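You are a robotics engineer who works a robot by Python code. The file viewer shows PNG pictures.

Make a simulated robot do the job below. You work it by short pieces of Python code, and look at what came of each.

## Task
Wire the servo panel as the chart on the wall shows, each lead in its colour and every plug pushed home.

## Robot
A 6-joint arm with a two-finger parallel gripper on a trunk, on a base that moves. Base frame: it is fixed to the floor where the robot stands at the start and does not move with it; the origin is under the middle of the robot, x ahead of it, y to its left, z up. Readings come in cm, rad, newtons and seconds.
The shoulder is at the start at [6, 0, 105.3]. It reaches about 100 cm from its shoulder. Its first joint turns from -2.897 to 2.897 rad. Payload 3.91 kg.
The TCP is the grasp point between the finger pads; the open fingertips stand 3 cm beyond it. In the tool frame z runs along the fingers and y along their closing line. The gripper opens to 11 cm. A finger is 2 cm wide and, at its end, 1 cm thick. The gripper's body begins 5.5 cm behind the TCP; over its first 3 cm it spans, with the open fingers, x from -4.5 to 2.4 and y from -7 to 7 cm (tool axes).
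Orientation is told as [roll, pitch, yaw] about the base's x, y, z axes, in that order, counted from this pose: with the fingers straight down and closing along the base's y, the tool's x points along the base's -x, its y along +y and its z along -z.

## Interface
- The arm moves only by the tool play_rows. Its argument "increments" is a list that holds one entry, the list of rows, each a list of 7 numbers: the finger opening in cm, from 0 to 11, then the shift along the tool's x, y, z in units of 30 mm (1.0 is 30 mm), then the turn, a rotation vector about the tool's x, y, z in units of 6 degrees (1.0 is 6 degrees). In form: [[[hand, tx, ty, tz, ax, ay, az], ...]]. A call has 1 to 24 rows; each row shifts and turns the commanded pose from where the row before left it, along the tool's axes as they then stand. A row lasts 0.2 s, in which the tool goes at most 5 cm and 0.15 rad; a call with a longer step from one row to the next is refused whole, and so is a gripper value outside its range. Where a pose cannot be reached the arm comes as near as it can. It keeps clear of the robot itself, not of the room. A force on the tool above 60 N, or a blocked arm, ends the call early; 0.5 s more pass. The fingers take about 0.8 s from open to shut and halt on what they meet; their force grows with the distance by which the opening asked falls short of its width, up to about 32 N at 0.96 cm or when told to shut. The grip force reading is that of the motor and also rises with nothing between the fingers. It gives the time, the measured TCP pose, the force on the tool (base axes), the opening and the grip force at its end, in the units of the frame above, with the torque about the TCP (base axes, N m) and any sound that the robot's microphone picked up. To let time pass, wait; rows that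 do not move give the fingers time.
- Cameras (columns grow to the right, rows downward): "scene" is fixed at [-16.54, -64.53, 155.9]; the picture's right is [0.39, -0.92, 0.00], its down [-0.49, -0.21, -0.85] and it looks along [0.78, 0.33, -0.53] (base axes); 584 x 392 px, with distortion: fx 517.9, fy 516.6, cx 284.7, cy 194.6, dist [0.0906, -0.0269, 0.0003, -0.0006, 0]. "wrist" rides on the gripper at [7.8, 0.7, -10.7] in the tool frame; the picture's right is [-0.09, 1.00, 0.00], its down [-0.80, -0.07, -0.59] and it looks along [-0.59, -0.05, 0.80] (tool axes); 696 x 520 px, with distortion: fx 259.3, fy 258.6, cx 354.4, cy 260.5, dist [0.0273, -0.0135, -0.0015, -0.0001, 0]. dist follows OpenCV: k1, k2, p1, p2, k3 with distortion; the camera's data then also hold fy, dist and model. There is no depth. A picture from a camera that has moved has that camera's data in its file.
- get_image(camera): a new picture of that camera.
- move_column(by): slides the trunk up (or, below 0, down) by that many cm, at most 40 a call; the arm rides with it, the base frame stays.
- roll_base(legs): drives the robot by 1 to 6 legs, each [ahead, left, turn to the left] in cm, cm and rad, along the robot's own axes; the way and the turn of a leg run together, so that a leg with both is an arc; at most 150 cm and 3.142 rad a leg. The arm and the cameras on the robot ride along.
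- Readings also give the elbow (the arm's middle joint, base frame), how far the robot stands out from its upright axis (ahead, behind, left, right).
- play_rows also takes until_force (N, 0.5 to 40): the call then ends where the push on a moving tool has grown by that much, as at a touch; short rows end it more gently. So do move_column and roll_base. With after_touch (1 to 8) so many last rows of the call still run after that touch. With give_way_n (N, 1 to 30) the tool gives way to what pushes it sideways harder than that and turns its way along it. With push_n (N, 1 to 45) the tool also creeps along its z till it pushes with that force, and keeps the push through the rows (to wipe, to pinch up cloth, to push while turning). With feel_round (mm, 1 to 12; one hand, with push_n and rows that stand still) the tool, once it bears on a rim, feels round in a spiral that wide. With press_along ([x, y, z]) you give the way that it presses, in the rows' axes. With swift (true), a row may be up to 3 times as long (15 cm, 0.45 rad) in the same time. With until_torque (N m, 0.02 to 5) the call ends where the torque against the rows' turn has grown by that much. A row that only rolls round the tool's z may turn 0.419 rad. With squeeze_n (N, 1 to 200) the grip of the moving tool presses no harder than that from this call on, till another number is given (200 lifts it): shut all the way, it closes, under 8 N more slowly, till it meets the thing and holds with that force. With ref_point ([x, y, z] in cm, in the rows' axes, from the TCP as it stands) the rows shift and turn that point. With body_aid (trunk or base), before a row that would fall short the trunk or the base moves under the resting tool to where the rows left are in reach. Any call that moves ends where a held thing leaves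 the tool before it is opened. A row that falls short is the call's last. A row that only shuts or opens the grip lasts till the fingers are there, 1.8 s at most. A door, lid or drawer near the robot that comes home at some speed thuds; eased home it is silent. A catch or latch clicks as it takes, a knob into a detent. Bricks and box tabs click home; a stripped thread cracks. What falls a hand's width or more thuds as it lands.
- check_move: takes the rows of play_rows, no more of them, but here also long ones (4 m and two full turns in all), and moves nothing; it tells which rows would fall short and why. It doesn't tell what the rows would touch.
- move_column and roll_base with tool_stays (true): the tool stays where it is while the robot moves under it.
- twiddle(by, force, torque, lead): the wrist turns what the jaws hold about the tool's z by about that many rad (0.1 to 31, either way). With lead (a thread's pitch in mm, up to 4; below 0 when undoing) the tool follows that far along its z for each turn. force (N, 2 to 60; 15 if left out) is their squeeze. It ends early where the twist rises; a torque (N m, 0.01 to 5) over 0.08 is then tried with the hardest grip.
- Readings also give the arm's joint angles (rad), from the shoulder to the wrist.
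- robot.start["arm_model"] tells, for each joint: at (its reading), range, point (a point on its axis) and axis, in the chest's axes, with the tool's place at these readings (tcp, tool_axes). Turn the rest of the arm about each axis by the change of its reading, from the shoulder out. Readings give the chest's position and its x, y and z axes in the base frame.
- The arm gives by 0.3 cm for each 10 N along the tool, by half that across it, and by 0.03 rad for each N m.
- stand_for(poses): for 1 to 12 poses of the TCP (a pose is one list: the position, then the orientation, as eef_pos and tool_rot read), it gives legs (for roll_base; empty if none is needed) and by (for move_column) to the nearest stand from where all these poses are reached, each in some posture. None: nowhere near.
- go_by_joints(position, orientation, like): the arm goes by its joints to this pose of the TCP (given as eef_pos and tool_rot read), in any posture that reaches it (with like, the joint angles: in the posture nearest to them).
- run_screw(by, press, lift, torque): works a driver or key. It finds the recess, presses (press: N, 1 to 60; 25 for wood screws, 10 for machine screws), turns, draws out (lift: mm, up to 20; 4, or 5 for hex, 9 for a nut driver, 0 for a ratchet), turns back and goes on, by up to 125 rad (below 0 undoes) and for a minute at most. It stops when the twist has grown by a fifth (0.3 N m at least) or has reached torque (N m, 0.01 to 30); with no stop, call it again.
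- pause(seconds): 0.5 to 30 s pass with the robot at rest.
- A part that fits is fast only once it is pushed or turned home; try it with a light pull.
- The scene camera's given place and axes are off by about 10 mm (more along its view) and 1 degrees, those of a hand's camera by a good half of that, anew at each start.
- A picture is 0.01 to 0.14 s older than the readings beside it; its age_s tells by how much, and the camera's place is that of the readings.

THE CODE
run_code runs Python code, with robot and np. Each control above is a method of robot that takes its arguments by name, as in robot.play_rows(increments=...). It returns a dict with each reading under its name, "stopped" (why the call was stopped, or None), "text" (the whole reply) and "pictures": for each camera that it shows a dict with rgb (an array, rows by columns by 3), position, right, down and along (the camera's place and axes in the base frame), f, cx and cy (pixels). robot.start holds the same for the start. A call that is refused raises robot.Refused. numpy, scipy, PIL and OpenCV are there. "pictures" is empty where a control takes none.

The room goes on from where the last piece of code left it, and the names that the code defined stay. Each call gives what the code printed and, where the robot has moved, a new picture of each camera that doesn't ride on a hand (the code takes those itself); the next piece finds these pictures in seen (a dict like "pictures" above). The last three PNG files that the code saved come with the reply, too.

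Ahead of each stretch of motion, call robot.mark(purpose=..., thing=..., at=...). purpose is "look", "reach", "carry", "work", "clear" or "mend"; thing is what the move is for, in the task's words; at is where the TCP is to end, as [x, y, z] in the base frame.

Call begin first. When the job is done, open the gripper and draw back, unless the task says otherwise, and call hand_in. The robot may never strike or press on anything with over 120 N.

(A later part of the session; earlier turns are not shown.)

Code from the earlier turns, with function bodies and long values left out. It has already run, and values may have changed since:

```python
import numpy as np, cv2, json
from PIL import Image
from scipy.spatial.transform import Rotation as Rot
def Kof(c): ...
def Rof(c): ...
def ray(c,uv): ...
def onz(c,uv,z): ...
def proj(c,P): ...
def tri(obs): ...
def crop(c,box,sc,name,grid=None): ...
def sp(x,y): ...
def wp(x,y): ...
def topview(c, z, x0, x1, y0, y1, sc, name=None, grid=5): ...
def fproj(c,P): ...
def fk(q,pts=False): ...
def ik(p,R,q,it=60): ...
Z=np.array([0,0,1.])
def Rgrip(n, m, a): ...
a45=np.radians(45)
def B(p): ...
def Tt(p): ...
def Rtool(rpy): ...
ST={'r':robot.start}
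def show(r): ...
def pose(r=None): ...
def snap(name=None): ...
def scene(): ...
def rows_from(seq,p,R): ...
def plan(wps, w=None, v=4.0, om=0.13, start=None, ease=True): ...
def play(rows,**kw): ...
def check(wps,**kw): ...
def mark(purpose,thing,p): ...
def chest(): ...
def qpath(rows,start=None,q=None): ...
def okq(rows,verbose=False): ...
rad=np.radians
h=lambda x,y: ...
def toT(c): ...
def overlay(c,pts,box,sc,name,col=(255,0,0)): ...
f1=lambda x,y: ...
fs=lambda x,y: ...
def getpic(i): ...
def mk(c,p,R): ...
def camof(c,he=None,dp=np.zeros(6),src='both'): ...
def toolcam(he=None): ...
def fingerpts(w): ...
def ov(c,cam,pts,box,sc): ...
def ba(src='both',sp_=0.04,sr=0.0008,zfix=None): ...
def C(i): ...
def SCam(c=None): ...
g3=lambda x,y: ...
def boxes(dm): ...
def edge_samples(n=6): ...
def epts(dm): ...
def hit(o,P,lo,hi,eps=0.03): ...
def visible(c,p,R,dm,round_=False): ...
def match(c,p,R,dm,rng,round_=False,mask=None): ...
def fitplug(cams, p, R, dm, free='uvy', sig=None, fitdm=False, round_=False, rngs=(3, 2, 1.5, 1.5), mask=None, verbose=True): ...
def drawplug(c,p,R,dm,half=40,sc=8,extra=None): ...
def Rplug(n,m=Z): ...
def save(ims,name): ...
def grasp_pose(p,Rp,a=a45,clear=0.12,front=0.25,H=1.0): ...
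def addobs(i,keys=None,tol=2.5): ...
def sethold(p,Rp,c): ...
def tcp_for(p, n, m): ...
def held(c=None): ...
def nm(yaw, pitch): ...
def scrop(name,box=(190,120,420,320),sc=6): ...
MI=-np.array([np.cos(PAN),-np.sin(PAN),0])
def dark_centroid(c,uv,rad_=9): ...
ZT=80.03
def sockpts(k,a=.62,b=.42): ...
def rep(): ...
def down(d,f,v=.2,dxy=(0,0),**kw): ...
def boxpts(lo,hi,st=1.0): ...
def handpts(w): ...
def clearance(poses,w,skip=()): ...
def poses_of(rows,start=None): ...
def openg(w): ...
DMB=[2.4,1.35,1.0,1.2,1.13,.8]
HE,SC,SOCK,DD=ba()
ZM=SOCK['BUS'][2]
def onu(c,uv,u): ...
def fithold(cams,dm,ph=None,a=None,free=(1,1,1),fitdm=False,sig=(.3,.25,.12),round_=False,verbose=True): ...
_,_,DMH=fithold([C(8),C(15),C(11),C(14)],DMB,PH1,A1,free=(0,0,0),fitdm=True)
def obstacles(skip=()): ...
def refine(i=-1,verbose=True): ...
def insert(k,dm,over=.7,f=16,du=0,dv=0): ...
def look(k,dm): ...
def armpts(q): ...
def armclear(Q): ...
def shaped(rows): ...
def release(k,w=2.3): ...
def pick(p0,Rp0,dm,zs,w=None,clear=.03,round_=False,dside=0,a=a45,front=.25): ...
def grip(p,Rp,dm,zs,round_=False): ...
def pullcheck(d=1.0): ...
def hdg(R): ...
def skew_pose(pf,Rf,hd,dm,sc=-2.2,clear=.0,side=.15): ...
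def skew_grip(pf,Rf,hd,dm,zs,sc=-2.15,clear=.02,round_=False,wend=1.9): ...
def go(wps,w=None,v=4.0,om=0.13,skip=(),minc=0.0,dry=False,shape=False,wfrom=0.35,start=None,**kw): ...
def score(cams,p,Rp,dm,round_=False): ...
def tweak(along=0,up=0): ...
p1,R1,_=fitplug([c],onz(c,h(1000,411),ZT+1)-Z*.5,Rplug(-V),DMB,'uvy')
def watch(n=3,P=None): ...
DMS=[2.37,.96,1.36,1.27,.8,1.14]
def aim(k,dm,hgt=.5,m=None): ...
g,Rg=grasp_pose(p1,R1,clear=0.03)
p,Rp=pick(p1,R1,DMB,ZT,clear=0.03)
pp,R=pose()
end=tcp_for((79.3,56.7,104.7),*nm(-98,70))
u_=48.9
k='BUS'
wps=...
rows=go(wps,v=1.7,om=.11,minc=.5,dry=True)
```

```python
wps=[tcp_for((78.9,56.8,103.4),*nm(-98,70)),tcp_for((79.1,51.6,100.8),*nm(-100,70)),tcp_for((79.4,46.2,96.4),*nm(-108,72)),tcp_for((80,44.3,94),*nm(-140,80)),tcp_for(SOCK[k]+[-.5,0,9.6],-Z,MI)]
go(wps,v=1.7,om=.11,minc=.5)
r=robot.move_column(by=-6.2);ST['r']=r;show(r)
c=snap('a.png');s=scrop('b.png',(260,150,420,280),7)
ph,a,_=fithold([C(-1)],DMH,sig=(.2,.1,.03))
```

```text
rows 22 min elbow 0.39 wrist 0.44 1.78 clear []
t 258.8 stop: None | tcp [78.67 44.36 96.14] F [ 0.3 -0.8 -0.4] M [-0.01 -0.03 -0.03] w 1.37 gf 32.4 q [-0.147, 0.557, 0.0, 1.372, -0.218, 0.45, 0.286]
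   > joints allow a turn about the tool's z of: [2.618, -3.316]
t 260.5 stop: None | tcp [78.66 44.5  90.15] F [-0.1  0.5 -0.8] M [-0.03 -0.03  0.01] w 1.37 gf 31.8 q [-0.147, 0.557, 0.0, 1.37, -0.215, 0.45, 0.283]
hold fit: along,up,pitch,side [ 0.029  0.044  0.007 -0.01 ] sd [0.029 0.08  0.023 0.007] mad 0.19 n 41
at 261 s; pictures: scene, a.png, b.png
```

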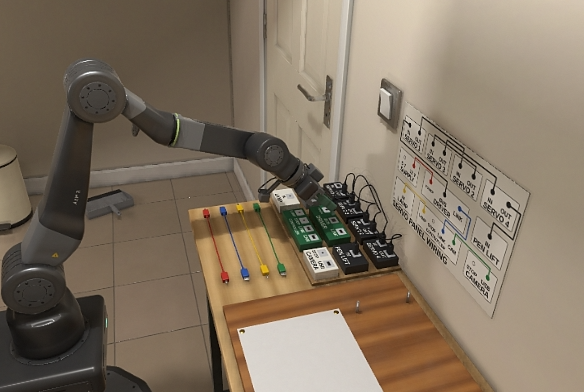

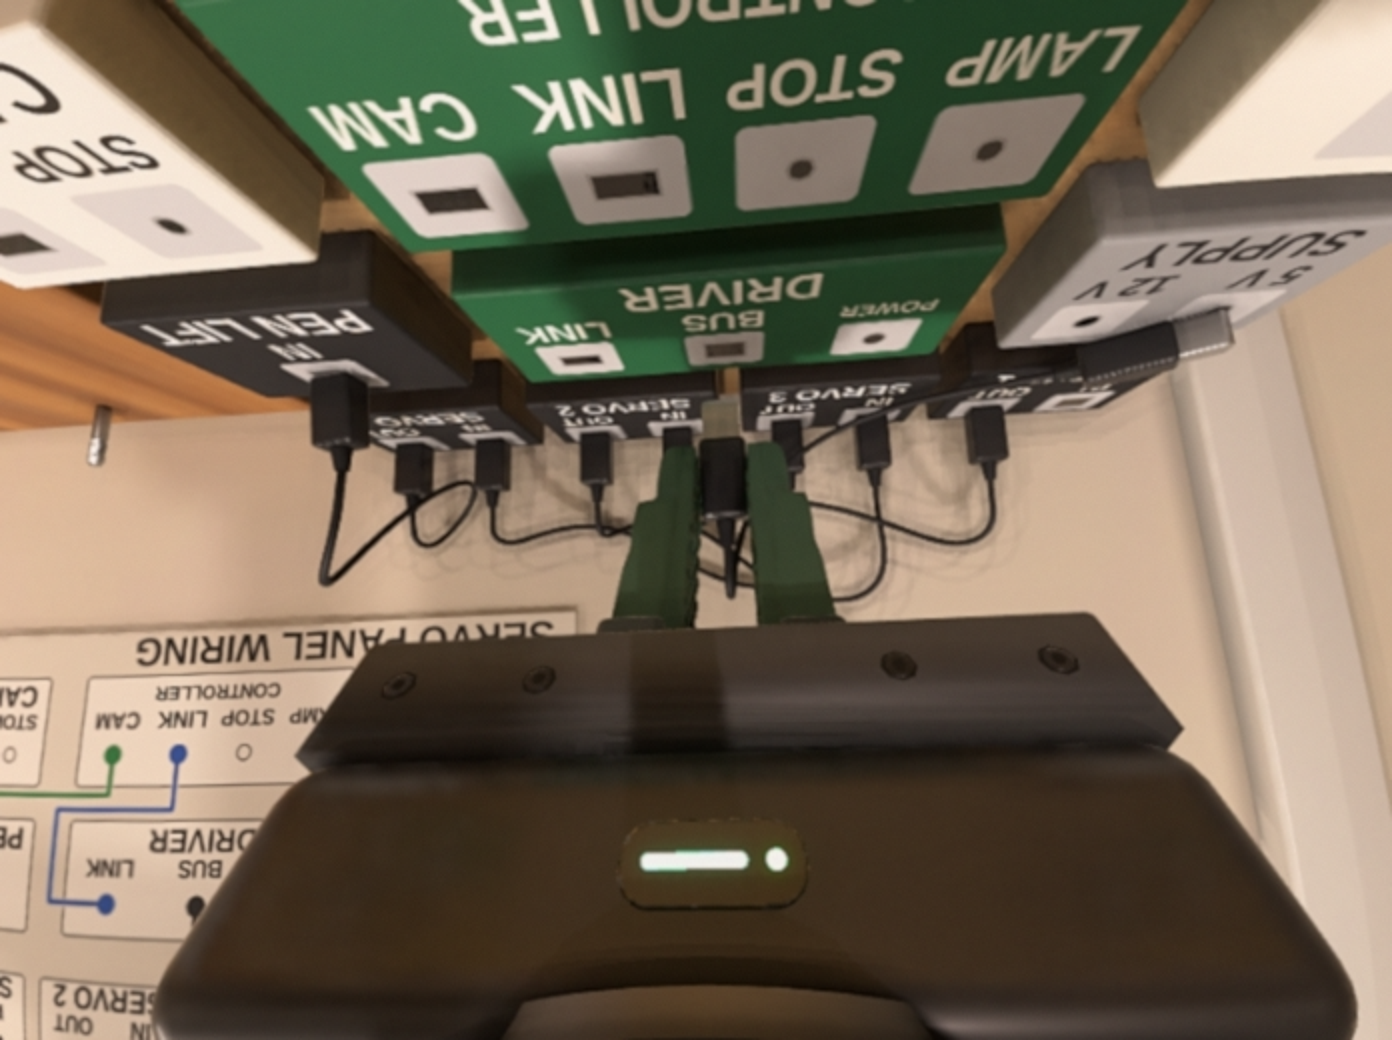

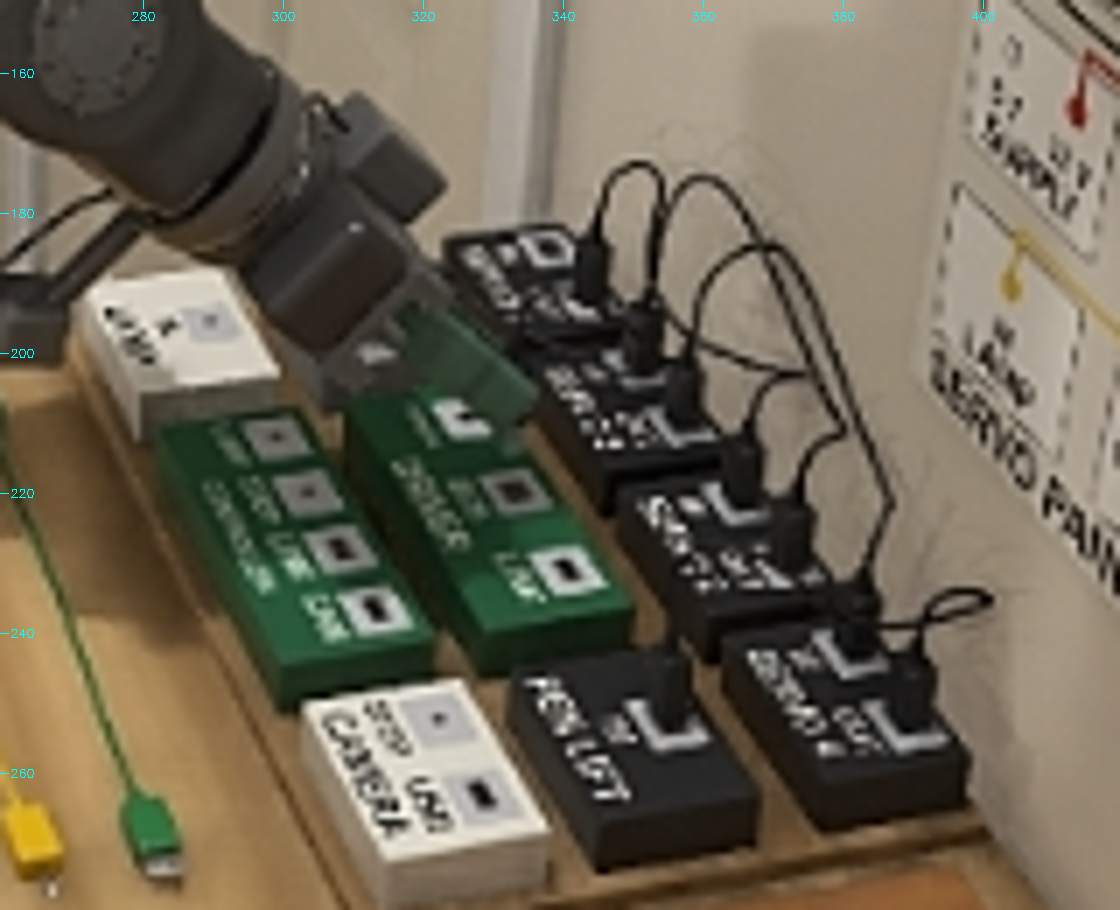

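```python
c=refine()
P=onz(c,h(1175,340),ZM+.5);print(P)
pf,Rf,_=fitplug([c],P,Rplug(nm(120,0)[0]),DMB,'uvy',rngs=(4,3,2,1.5));print(hdg(Rf))
a0=drawplug(c,pf,Rf,DMB,60,6)
tweak(.03,.03)
aim(k,DMH)
r=insert(k,DMH);look(k,DMH)
c=C(-1);save([a0,drawplug(c,pf,Rf,DMB,60,6)],'a.png')
```

```text
refine 10 [ 0.007 -0.017  0.008] mad 0.3
[82.46490598 59.68130241 83.95103145]
plug [82.23 59.64 83.95] nose [-0.687  0.727  0.   ] wide [-0.727 -0.687  0.   ] n 37 mad 0.21 sd [0.026 0.024 0.015] 
133.3743065768612
refine 10 [ 0.007 -0.017  0.008] mad 0.3
rows 3 min elbow 1.37 wrist 0.4 0.44 clear []
t 261.8 stop: None | tcp [79.24 44.44 88.38] F [-0.1  1.   0.3] M [ 0.01 -0.02  0.  ] w 1.37 gf 31.9 q [-0.147, 0.586, 0.0, 1.393, -0.255, 0.394, 0.335]
   > joints allow a turn about the tool's z of: [2.618, -3.316]
refine 7 [ 0.003  0.08  -0.024] mad 0.24
error [ 0.   -0.12  1.72]
t 264.6 stop: None | tcp [79.14 44.6  86.59] F [ 0.5 -0.5 11.2] M [ 0.01 -0.23 -0.01] w 1.37 gf 31.9 q [-0.147, 0.607, 0.0, 1.431, -0.311, 0.325, 0.393]
   > joints allow a turn about the tool's z of: [2.618, -3.316]
   > heard: snap
   plug face [81.63 44.58 83.43] above socket -0.02 nose [ 0.015 -0.001 -1.   ]
at 265 s; pictures: scene, c.png, a.png
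```

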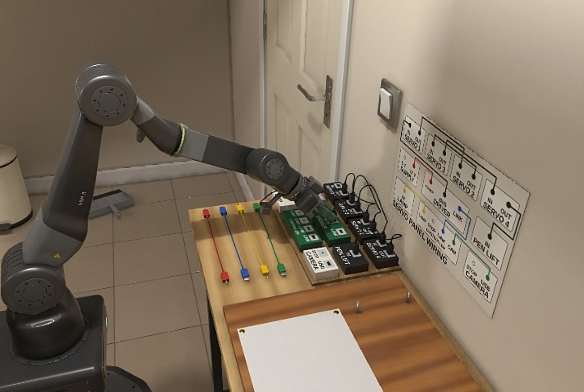

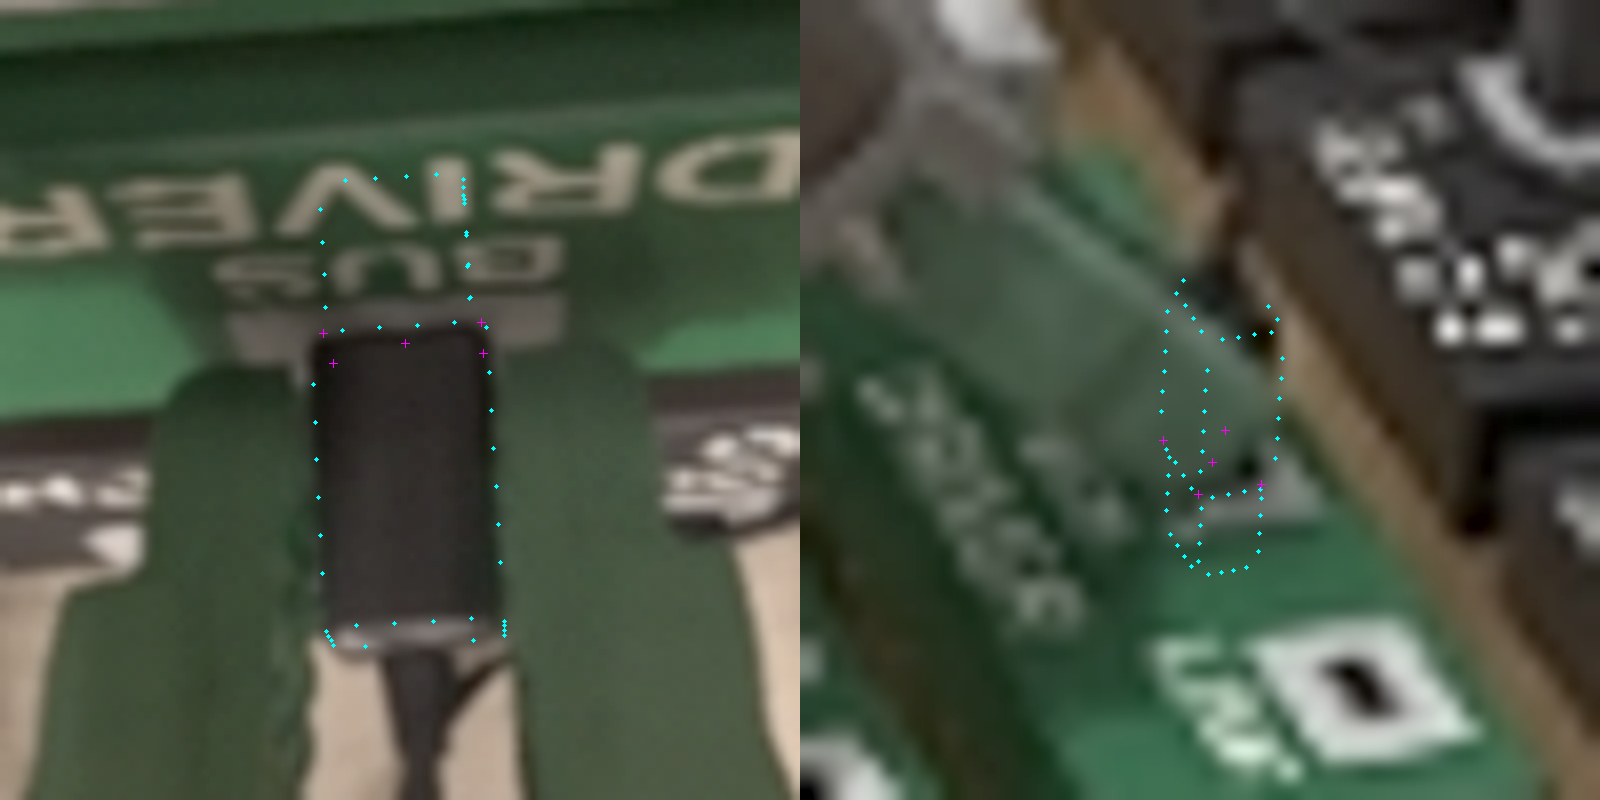

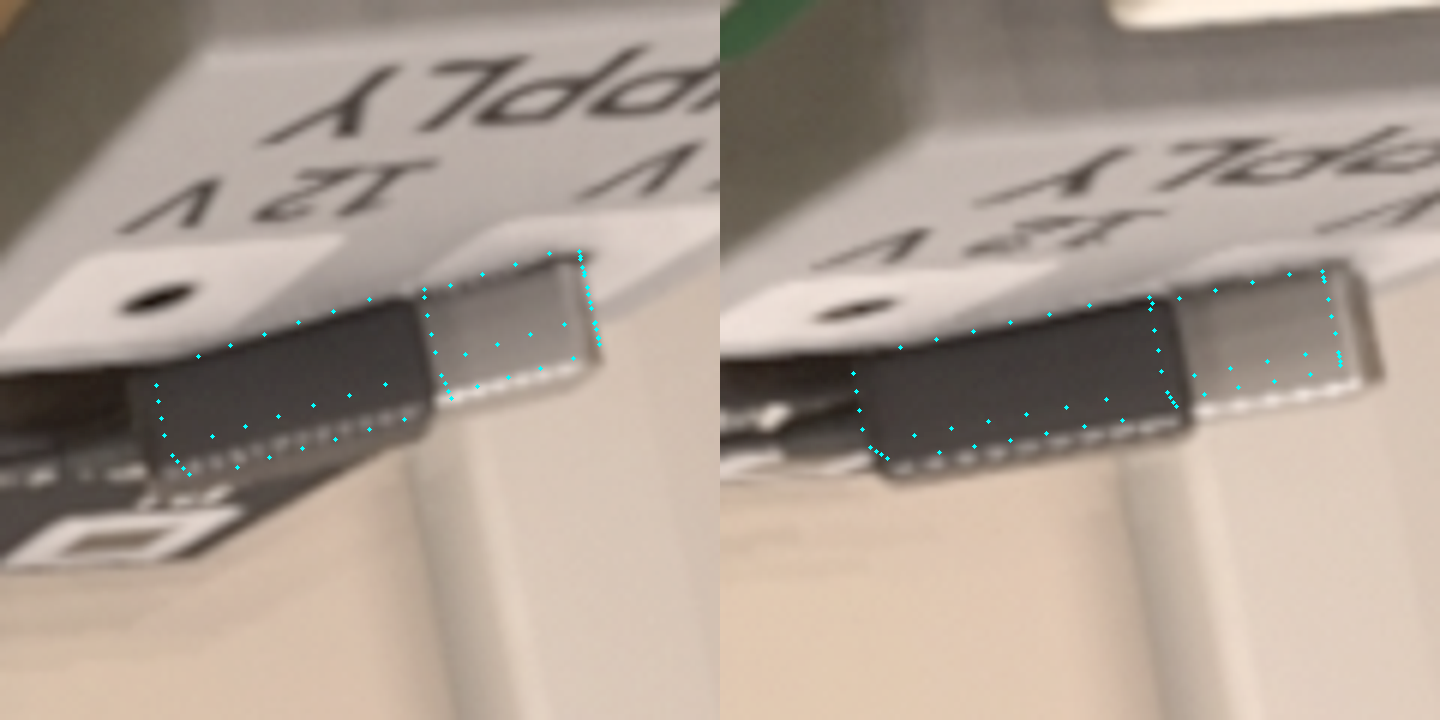

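```python
r=pullcheck(1.0)
F=Tt(r['ft_force']);print(F)
if F[2]<-1.5 or True:
    snap('a.png')
```

```text
t 265.5 stop: None | tcp [79.19 44.71 86.54] F [ 0.7 -0.1 -6.5] M [-0.01  0.13 -0.04] w 1.37 gf 31.9 q [-0.148, 0.606, 0.0, 1.414, -0.283, 0.361, 0.367]
   > mean force: [0.29, -1.34, -6.45]
   > joints allow a turn about the tool's z of: [2.618, -3.316]
   plug face [81.63 44.69 83.34] above socket -0.11 nose [-0.003  0.    -1.   ]
[ 0.71701399 -0.07675241 -6.5       ]
at 266 s; pictures: scene, a.png
```

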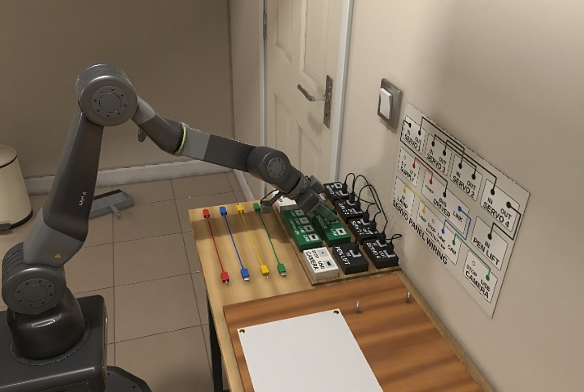

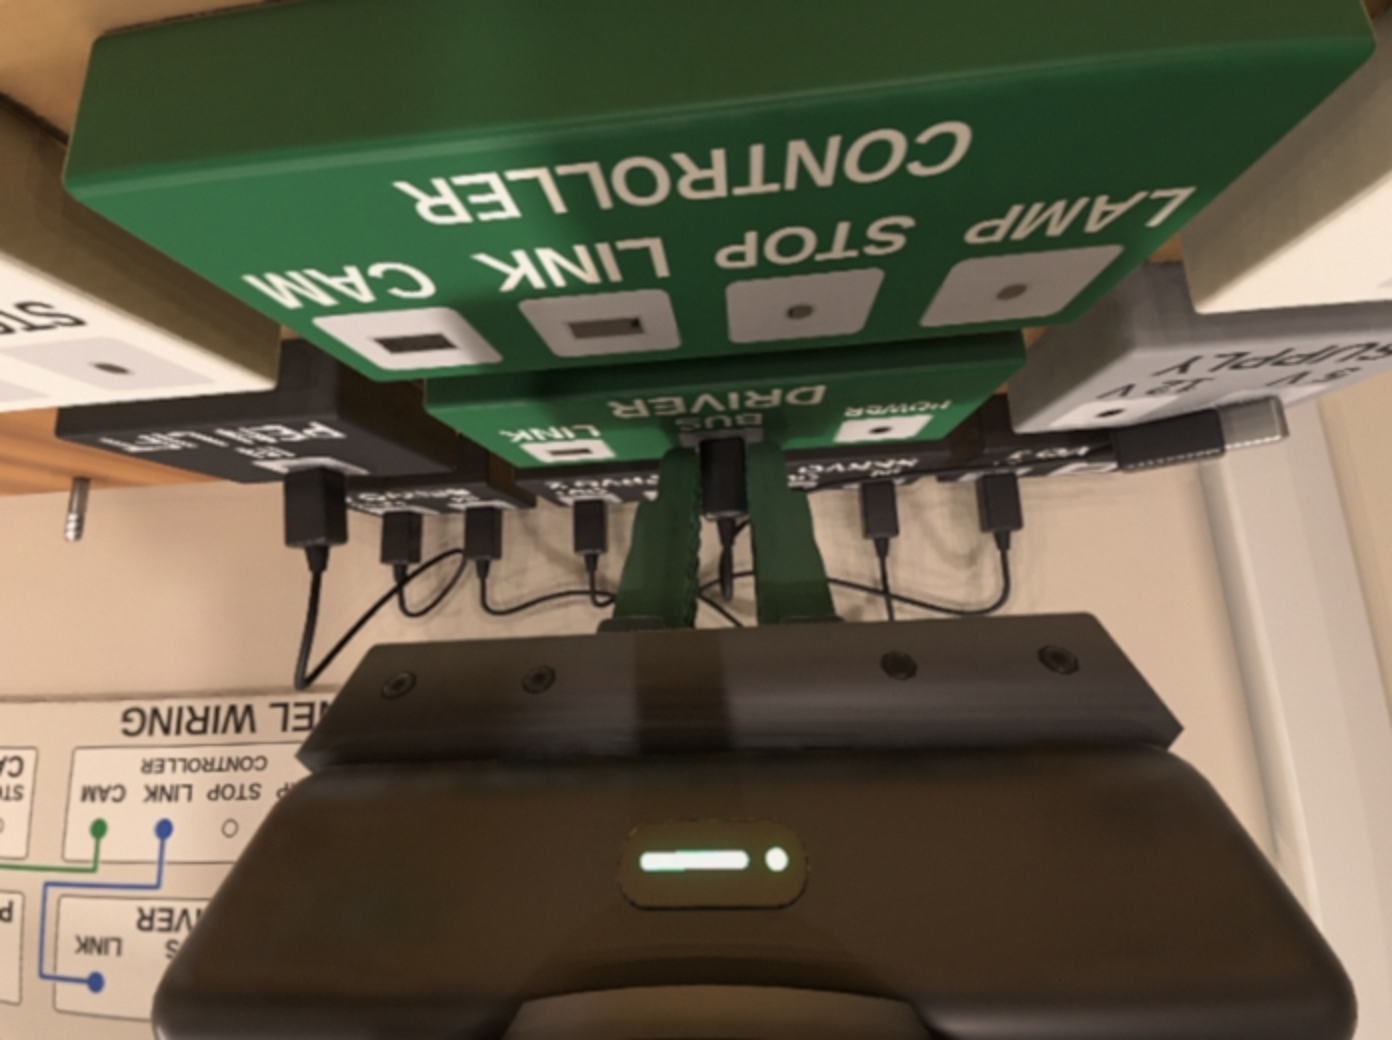

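```python
release('BUS')
snap();c=refine();s=SCam(scene())
crop(c,(520,180,670,260),9,'a.png',10)
x,y=fproj(s,[82.5,59.5,84])[0]
crop(s,(x-30,y-25,x+30,y+25),16,'b.png',10)
ims=[]
for dm in (DMB,DMS):
    p,Rp,_=fitplug([c],[82.1,59.8,ZM+dm[2]/2],Rplug(nm(133,0)[0]),dm,'uvy')
    print(score([c],p,Rp,dm));ims.append(drawplug(c,p,Rp,dm,55,6))
save(ims,'c.png')
```

```text
t 267.1 stop: None | tcp [79.24 44.79 86.81] F [ 0.6 -0.2  0. ] M [-0.03 -0.    0.02] w 2.3 gf 0.1 q [-0.15, 0.607, 0.0, 1.41, -0.284, 0.367, 0.367]
   > mean force: [-0.21, -0.32, -0.32]
   > joints allow a turn about the tool's z of: [2.618, -3.316]
refine 6 [-0.024 -0.058 -0.084] mad 0.39
plug [82.26 59.94 83.95] nose [-0.664  0.748  0.   ] wide [-0.748 -0.664  0.   ] n 37 mad 0.09 sd [0.031 0.028 0.013] 
0.4234264837834364
plug [81.97 59.75 84.13] nose [-0.713  0.701  0.   ] wide [-0.701 -0.713  0.   ] n 48 mad 0.28 sd [0.035 0.034 0.012] 
0.4507815742900762
at 267 s; pictures: scene, a.png, b.png, c.png
```

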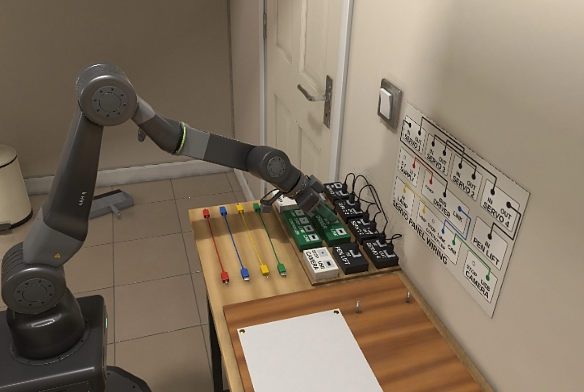

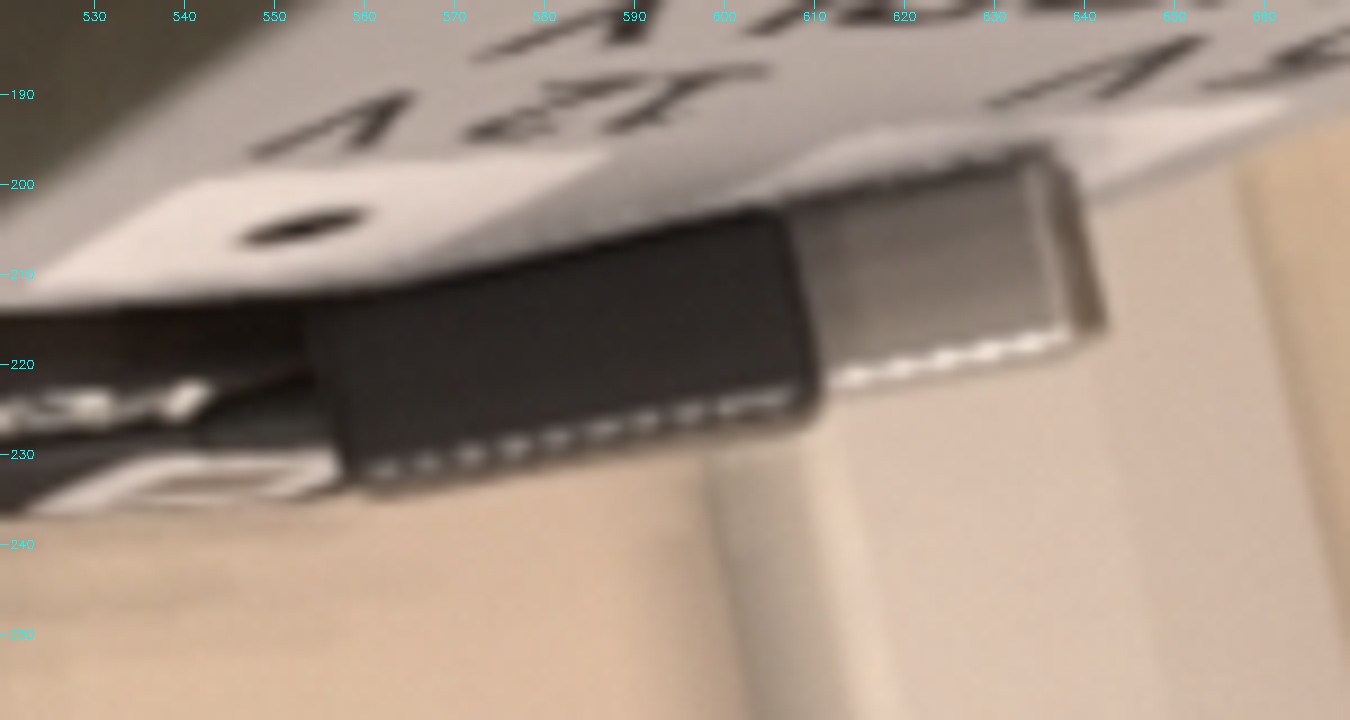

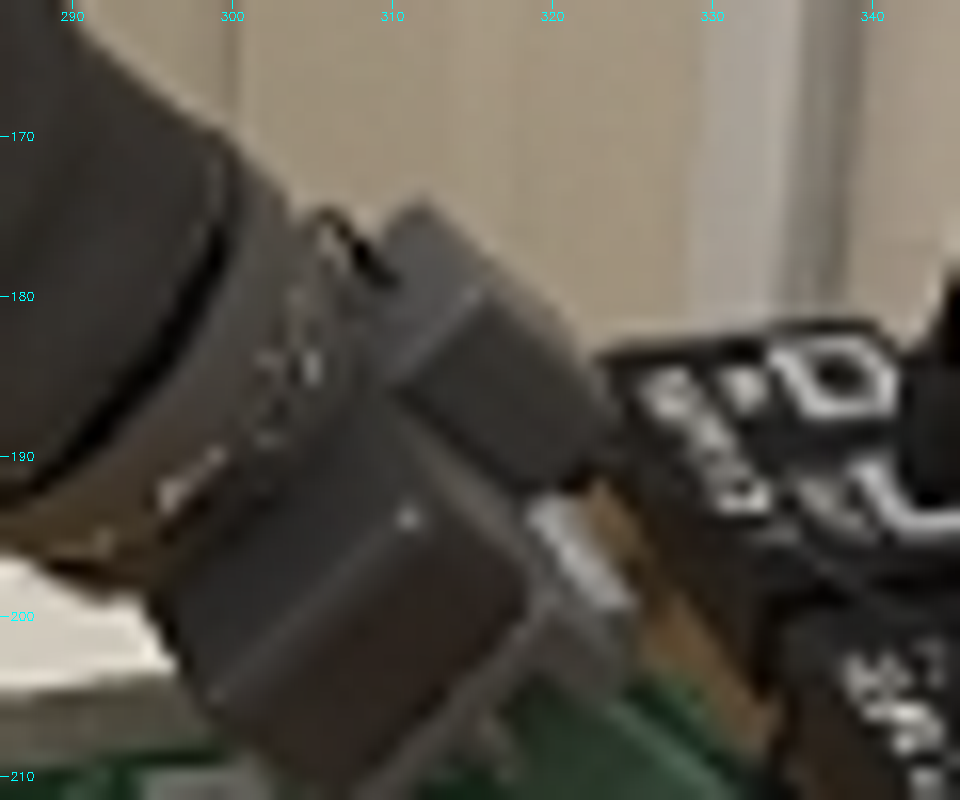

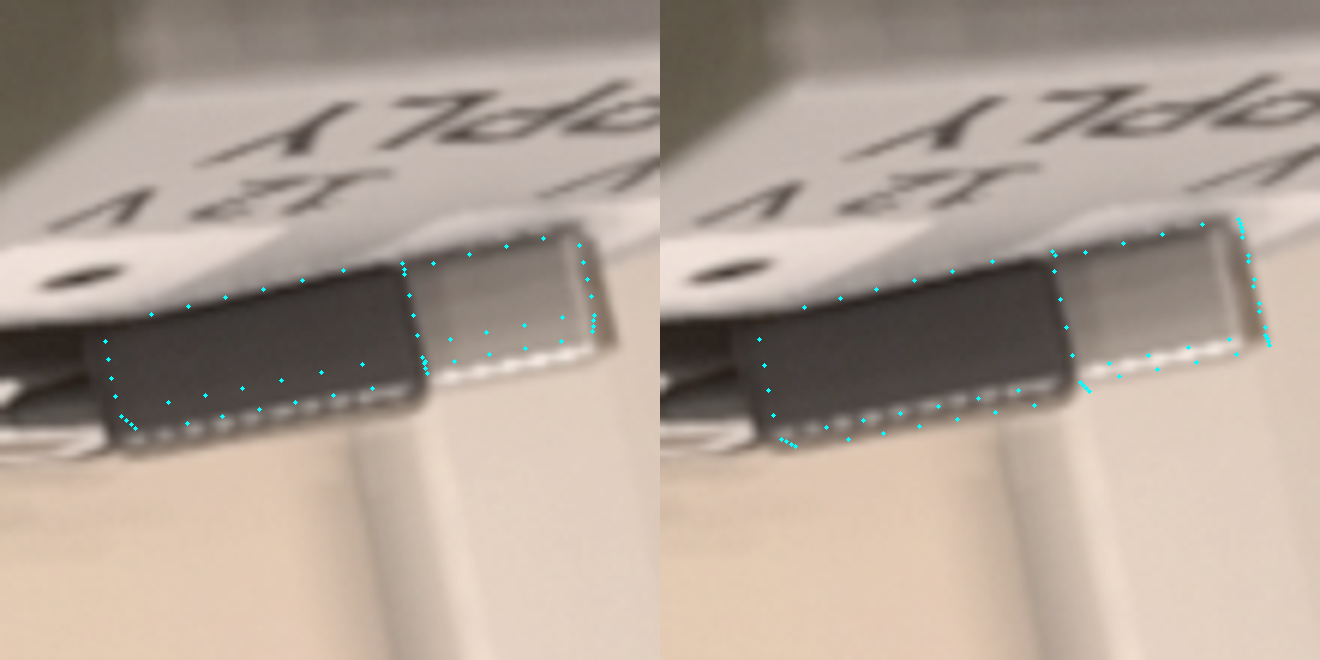

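```python
pf,Rf=p.copy(),Rp.copy()
g,Rg,w,F0=skew_pose(pf,Rf,100,DMS);print(g,w,F0)
p,R=pose()
wps=[(p-4.5*R[:,2],R),((78.5,g[1]-8,94),Rgrip(*nm(138,52),a45)),(g+[0,-.8,2.8],Rg)]
rows=go(wps,w=4.0,dry=True)
mark('reach','free plug of the black lead',g+[0,-.8,2.8])
go(wps,w=4.0,minc=.2)
snap('a.png');c=refine();scrop('b.png',(270,140,400,260),8)
```

```text
[82.55820204 57.28085469 86.27945857] 3.932946938580052 [82.02363878 60.31251359 84.13103145]
rows 19 min elbow 0.32 wrist 0.39 1.87 clear [(0.65, 15, ('wrist', 'switch')), (0.69, 18, ('forearm', 'switch')), (0.75, 0, ('finger', 'plug BUS')), (1.17, 18, ('wrist', 'wall'))]
rows 19 min elbow 0.32 wrist 0.39 1.87 clear [(0.65, 15, ('wrist', 'switch')), (0.69, 18, ('forearm', 'switch')), (0.75, 0, ('finger', 'plug BUS')), (1.17, 18, ('wrist', 'wall'))]
t 271.3 stop: None | tcp [82.49 56.59 89.28] F [ 0.6 -0.1  0. ] M [-0.02  0.01  0.  ] w 3.99 gf 0.1 q [-0.052, 1.047, 0.0, 0.358, 0.801, 1.784, 1.585]
   > joints allow a turn about the tool's z of: [1.396, -4.538]
refine 2 [-0.011 -0.042  0.026] mad 0.24
at 271 s; pictures: scene, a.png, b.png
```

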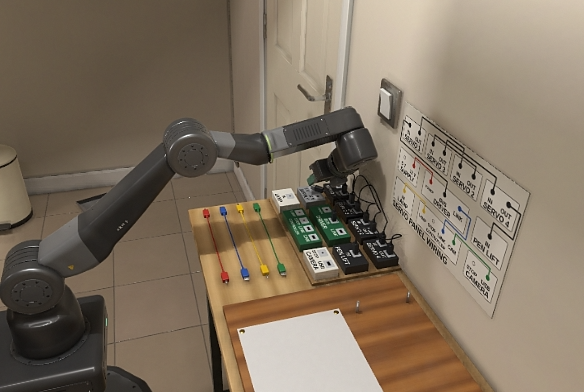

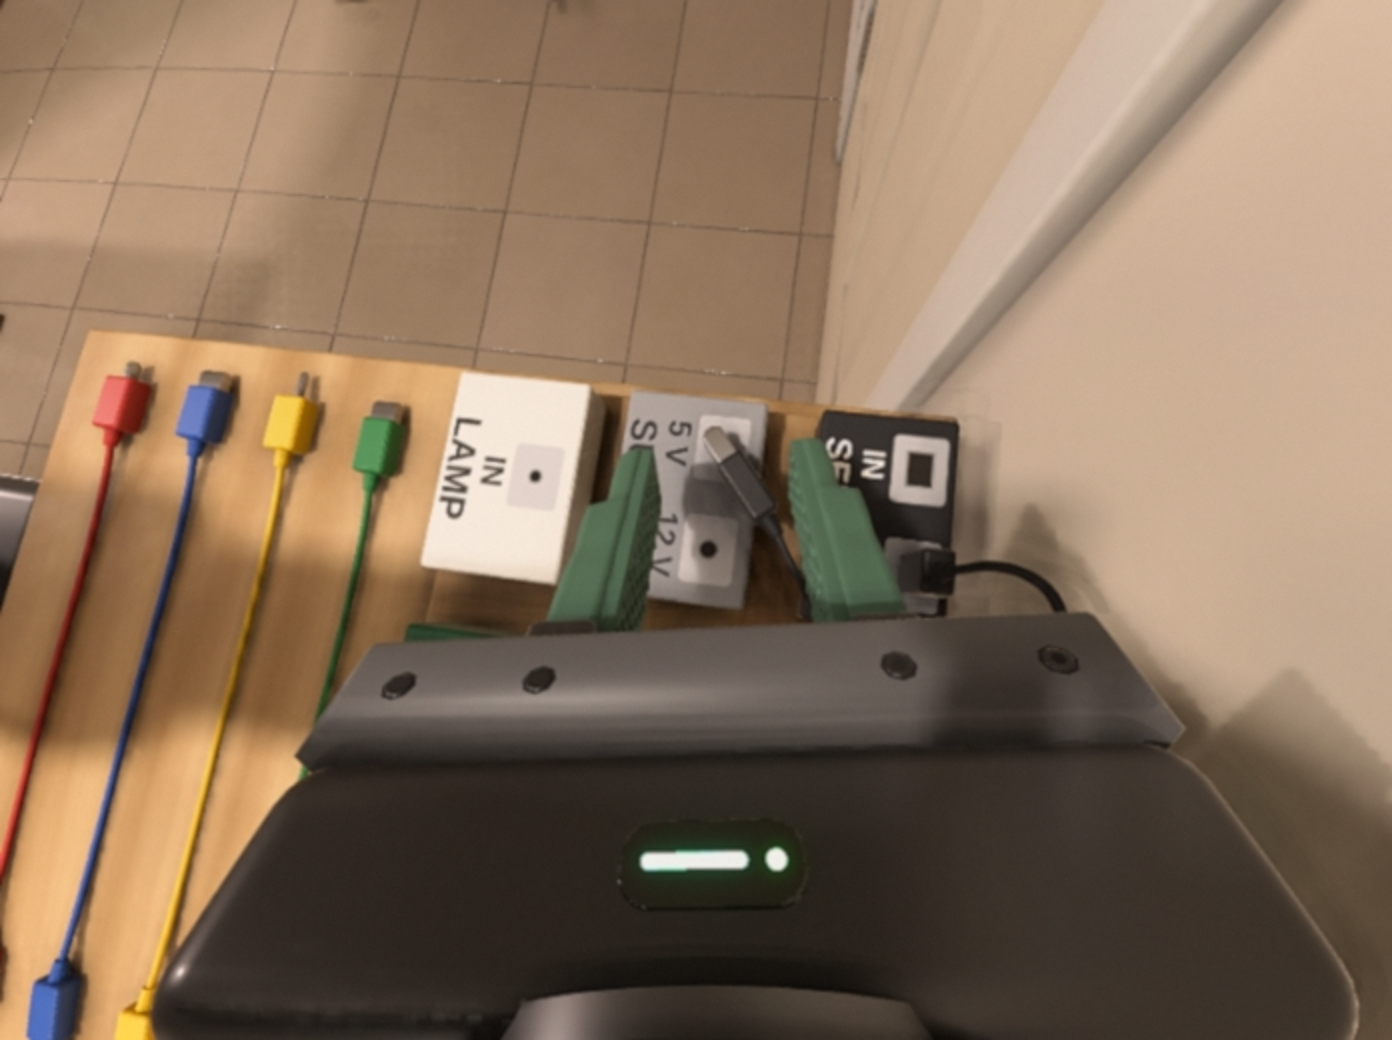

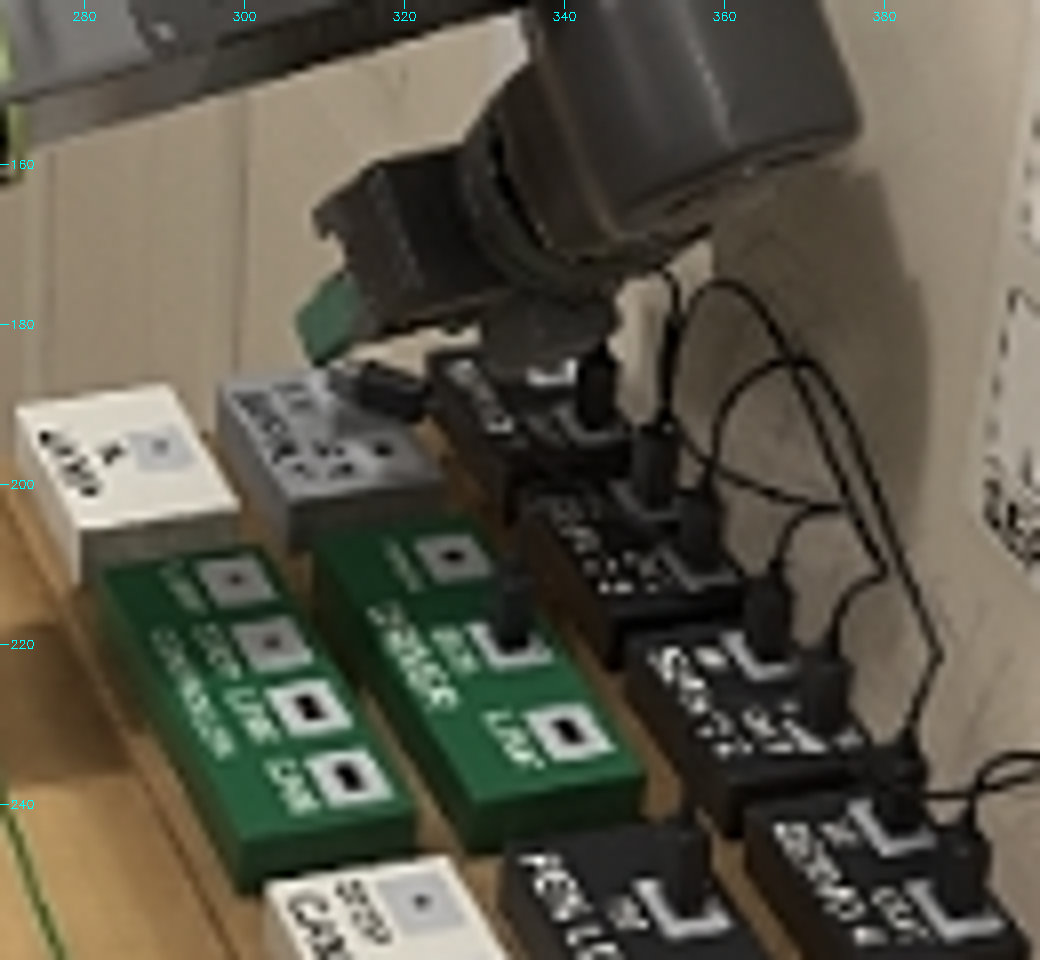

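```python
c=C(-1)
p,Rp,_=fitplug([c,C(-2)],pf,Rf,DMS,'uvzypr')
print(hdg(Rp),Rp[:,2])
p1,R1,_=fitplug([c],pf,Rf,DMS,'uvy')
save([drawplug(c,p,Rp,DMS,45,8),drawplug(C(-2),p,Rp,DMS,45,8)],'c.png')
crop(c,(320,195,440,320),9,'a.png',10)
s=SCam(scene());a=s['rgb'][160:235,300:375];a=(255*(a/255.)**.5).astype(np.uint8);Image.fromarray(a).resize((975,975),Image.BICUBIC).save('b.png')
```

```text
plug [82.09 59.81 84.14] nose [-0.664  0.747  0.017] wide [-0.743 -0.658 -0.123] n 84 mad 0.21 sd [0.016 0.013 0.011 0.013 0.008 0.018] 
131.62688632188707 [-0.08070983 -0.09408334  0.99228738]
plug [82.06 59.76 84.13] nose [-0.682  0.731  0.   ] wide [-0.731 -0.682  0.   ] n 44 mad 0.24 sd [0.018 0.018 0.015]
at 271 s; pictures: c.png, a.png, b.png
```

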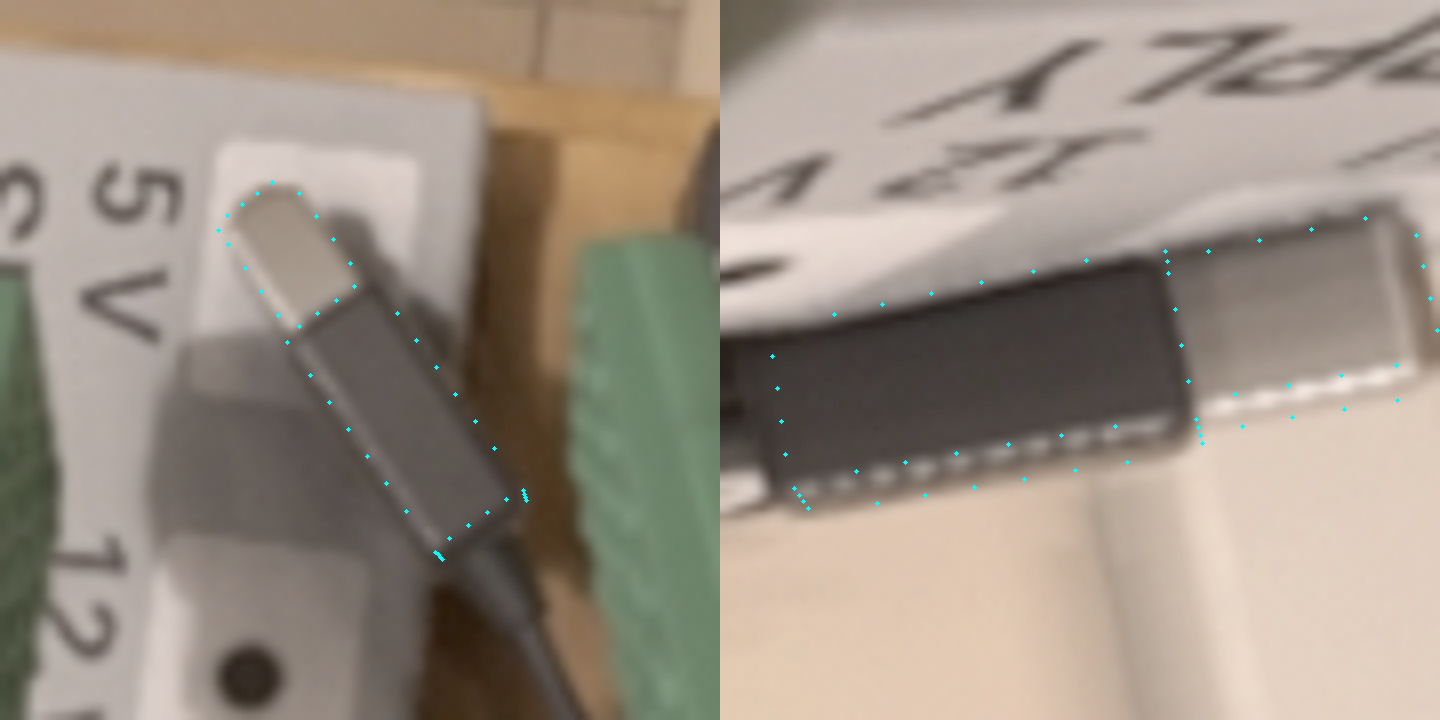

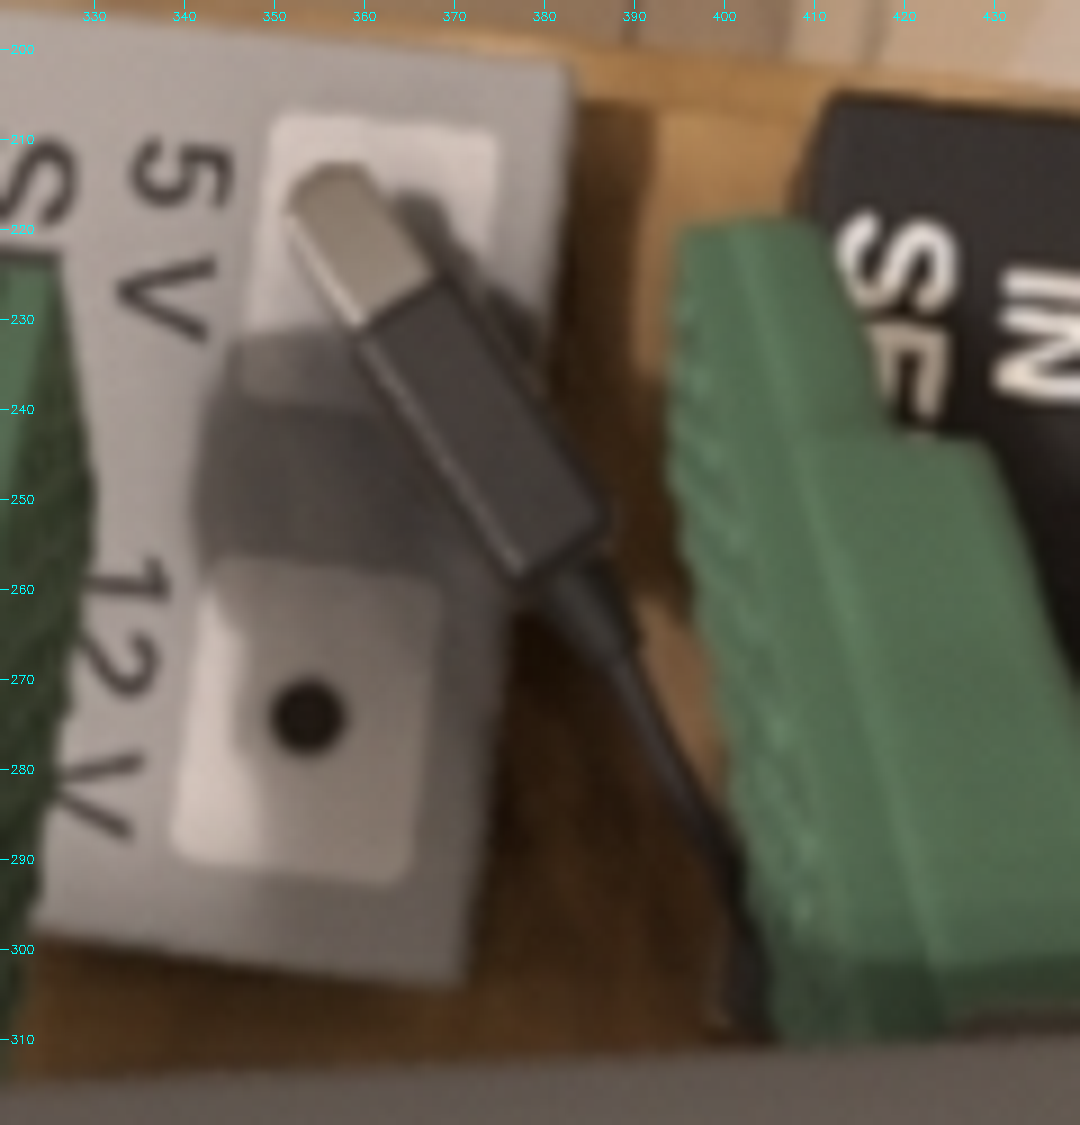

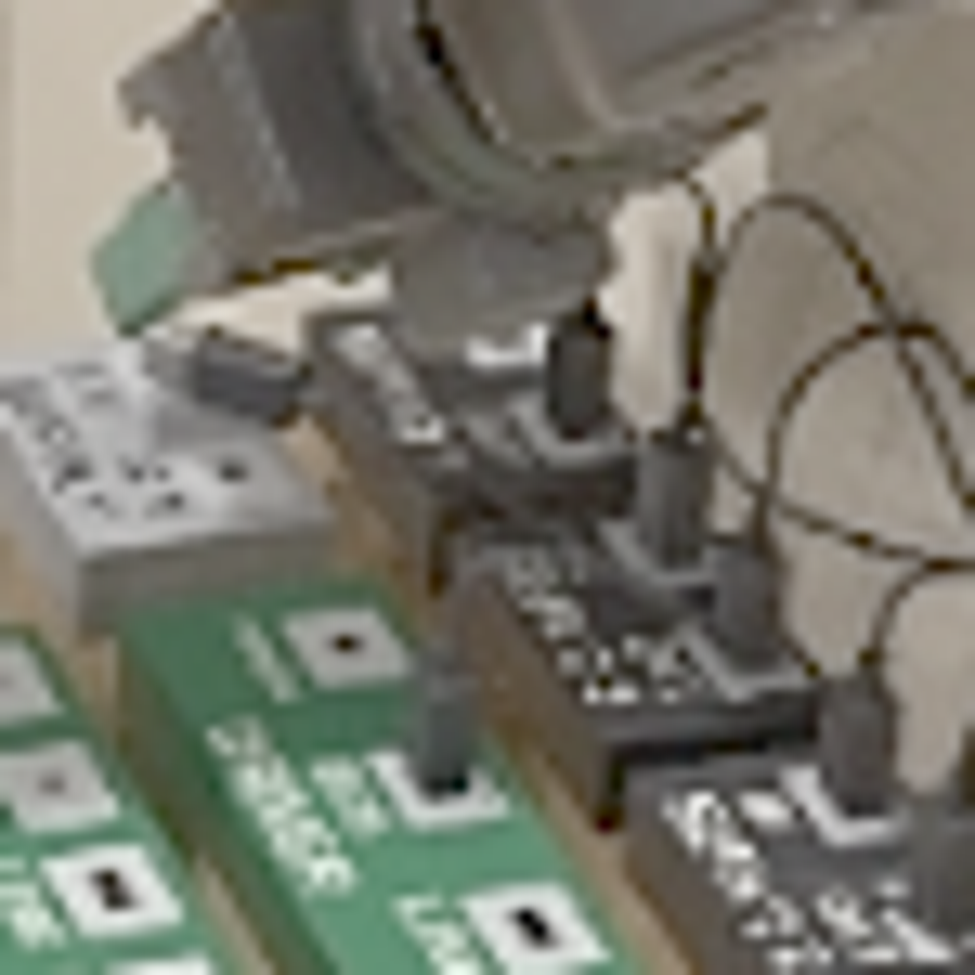

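```python
pf,Rf=p1.copy(),R1.copy()
c=C(-1);g,Rg,w,F0=skew_pose(pf,Rf,100,DMS,sc=-2.15,clear=.2);print(g,w,F0)
n_=nm(100,0)[0];l_=np.array([n_[1],-n_[0],0])
mark('reach','free plug of the black lead',g)
rows=plan([(g,Rg)],v=.8,start=(c['tp2'],c['tR2']));assert okq(rows)
r=play(rows,until_force=3)
if not r['stopped']:
    mark('work','free plug of the black lead',g-2.0*l_)
    ws=[3.5,3.0,2.6,2.25,1.9,1.55,1.2,1.2];sh=[0,.2,.5,.9,1.3,1.7,2.0,2.0]
    p,R=pose()
    rows=rows_from([(p-s_*l_,R,w_) for w_,s_ in zip(ws,sh)],p,R);assert okq(rows)
    play(rows)
snap();c=refine();crop(c,(300,180,430,320),8,'a.png',10)
p,Rp,_=fitplug([c],F0-2*l_,Rplug(n_),DMS,'uvy');print(hdg(Rp),'in tool',(c['tR2'].T@(p-c['tp2'])).round(2))
save([drawplug(c,p,Rp,DMS,45,8)],'c.png')
```

```text
[82.6669927  57.16863709 86.47945857] 3.7866631846393624 [82.13242944 60.20029599 84.13103145]
t 273.0 stop: None | tcp [82.7  57.08 86.38] F [ 0.4  0.3 -0.2] M [ 0.04  0.03 -0.05] w 3.99 gf 0.0 q [-0.061, 1.065, 0.0, 0.4, 0.791, 1.737, 1.546]
   > joints allow a turn about the tool's z of: [1.396, -4.538]
t 275.1 stop: None | tcp [80.65 56.81 86.62] F [ 0.5 -0.7 -0.7] M [-0.03 -0.02 -0.01] w 1.19 gf 0.2 q [-0.059, 1.004, 0.0, 0.517, 0.784, 1.696, 1.508]
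   > joints allow a turn about the tool's z of: [1.396, -4.363]
refine 2 [0.002 0.021 0.031] mad 0.18
plug [80.25 59.79 84.13] nose [-0.195  0.981  0.   ] wide [-0.981 -0.195  0.   ] n 20 mad 0.04 sd [0.021 0.021 0.011] 
101.26981113441651 in tool [0.43 0.05 3.86]
at 275 s; pictures: scene, a.png, c.png
```

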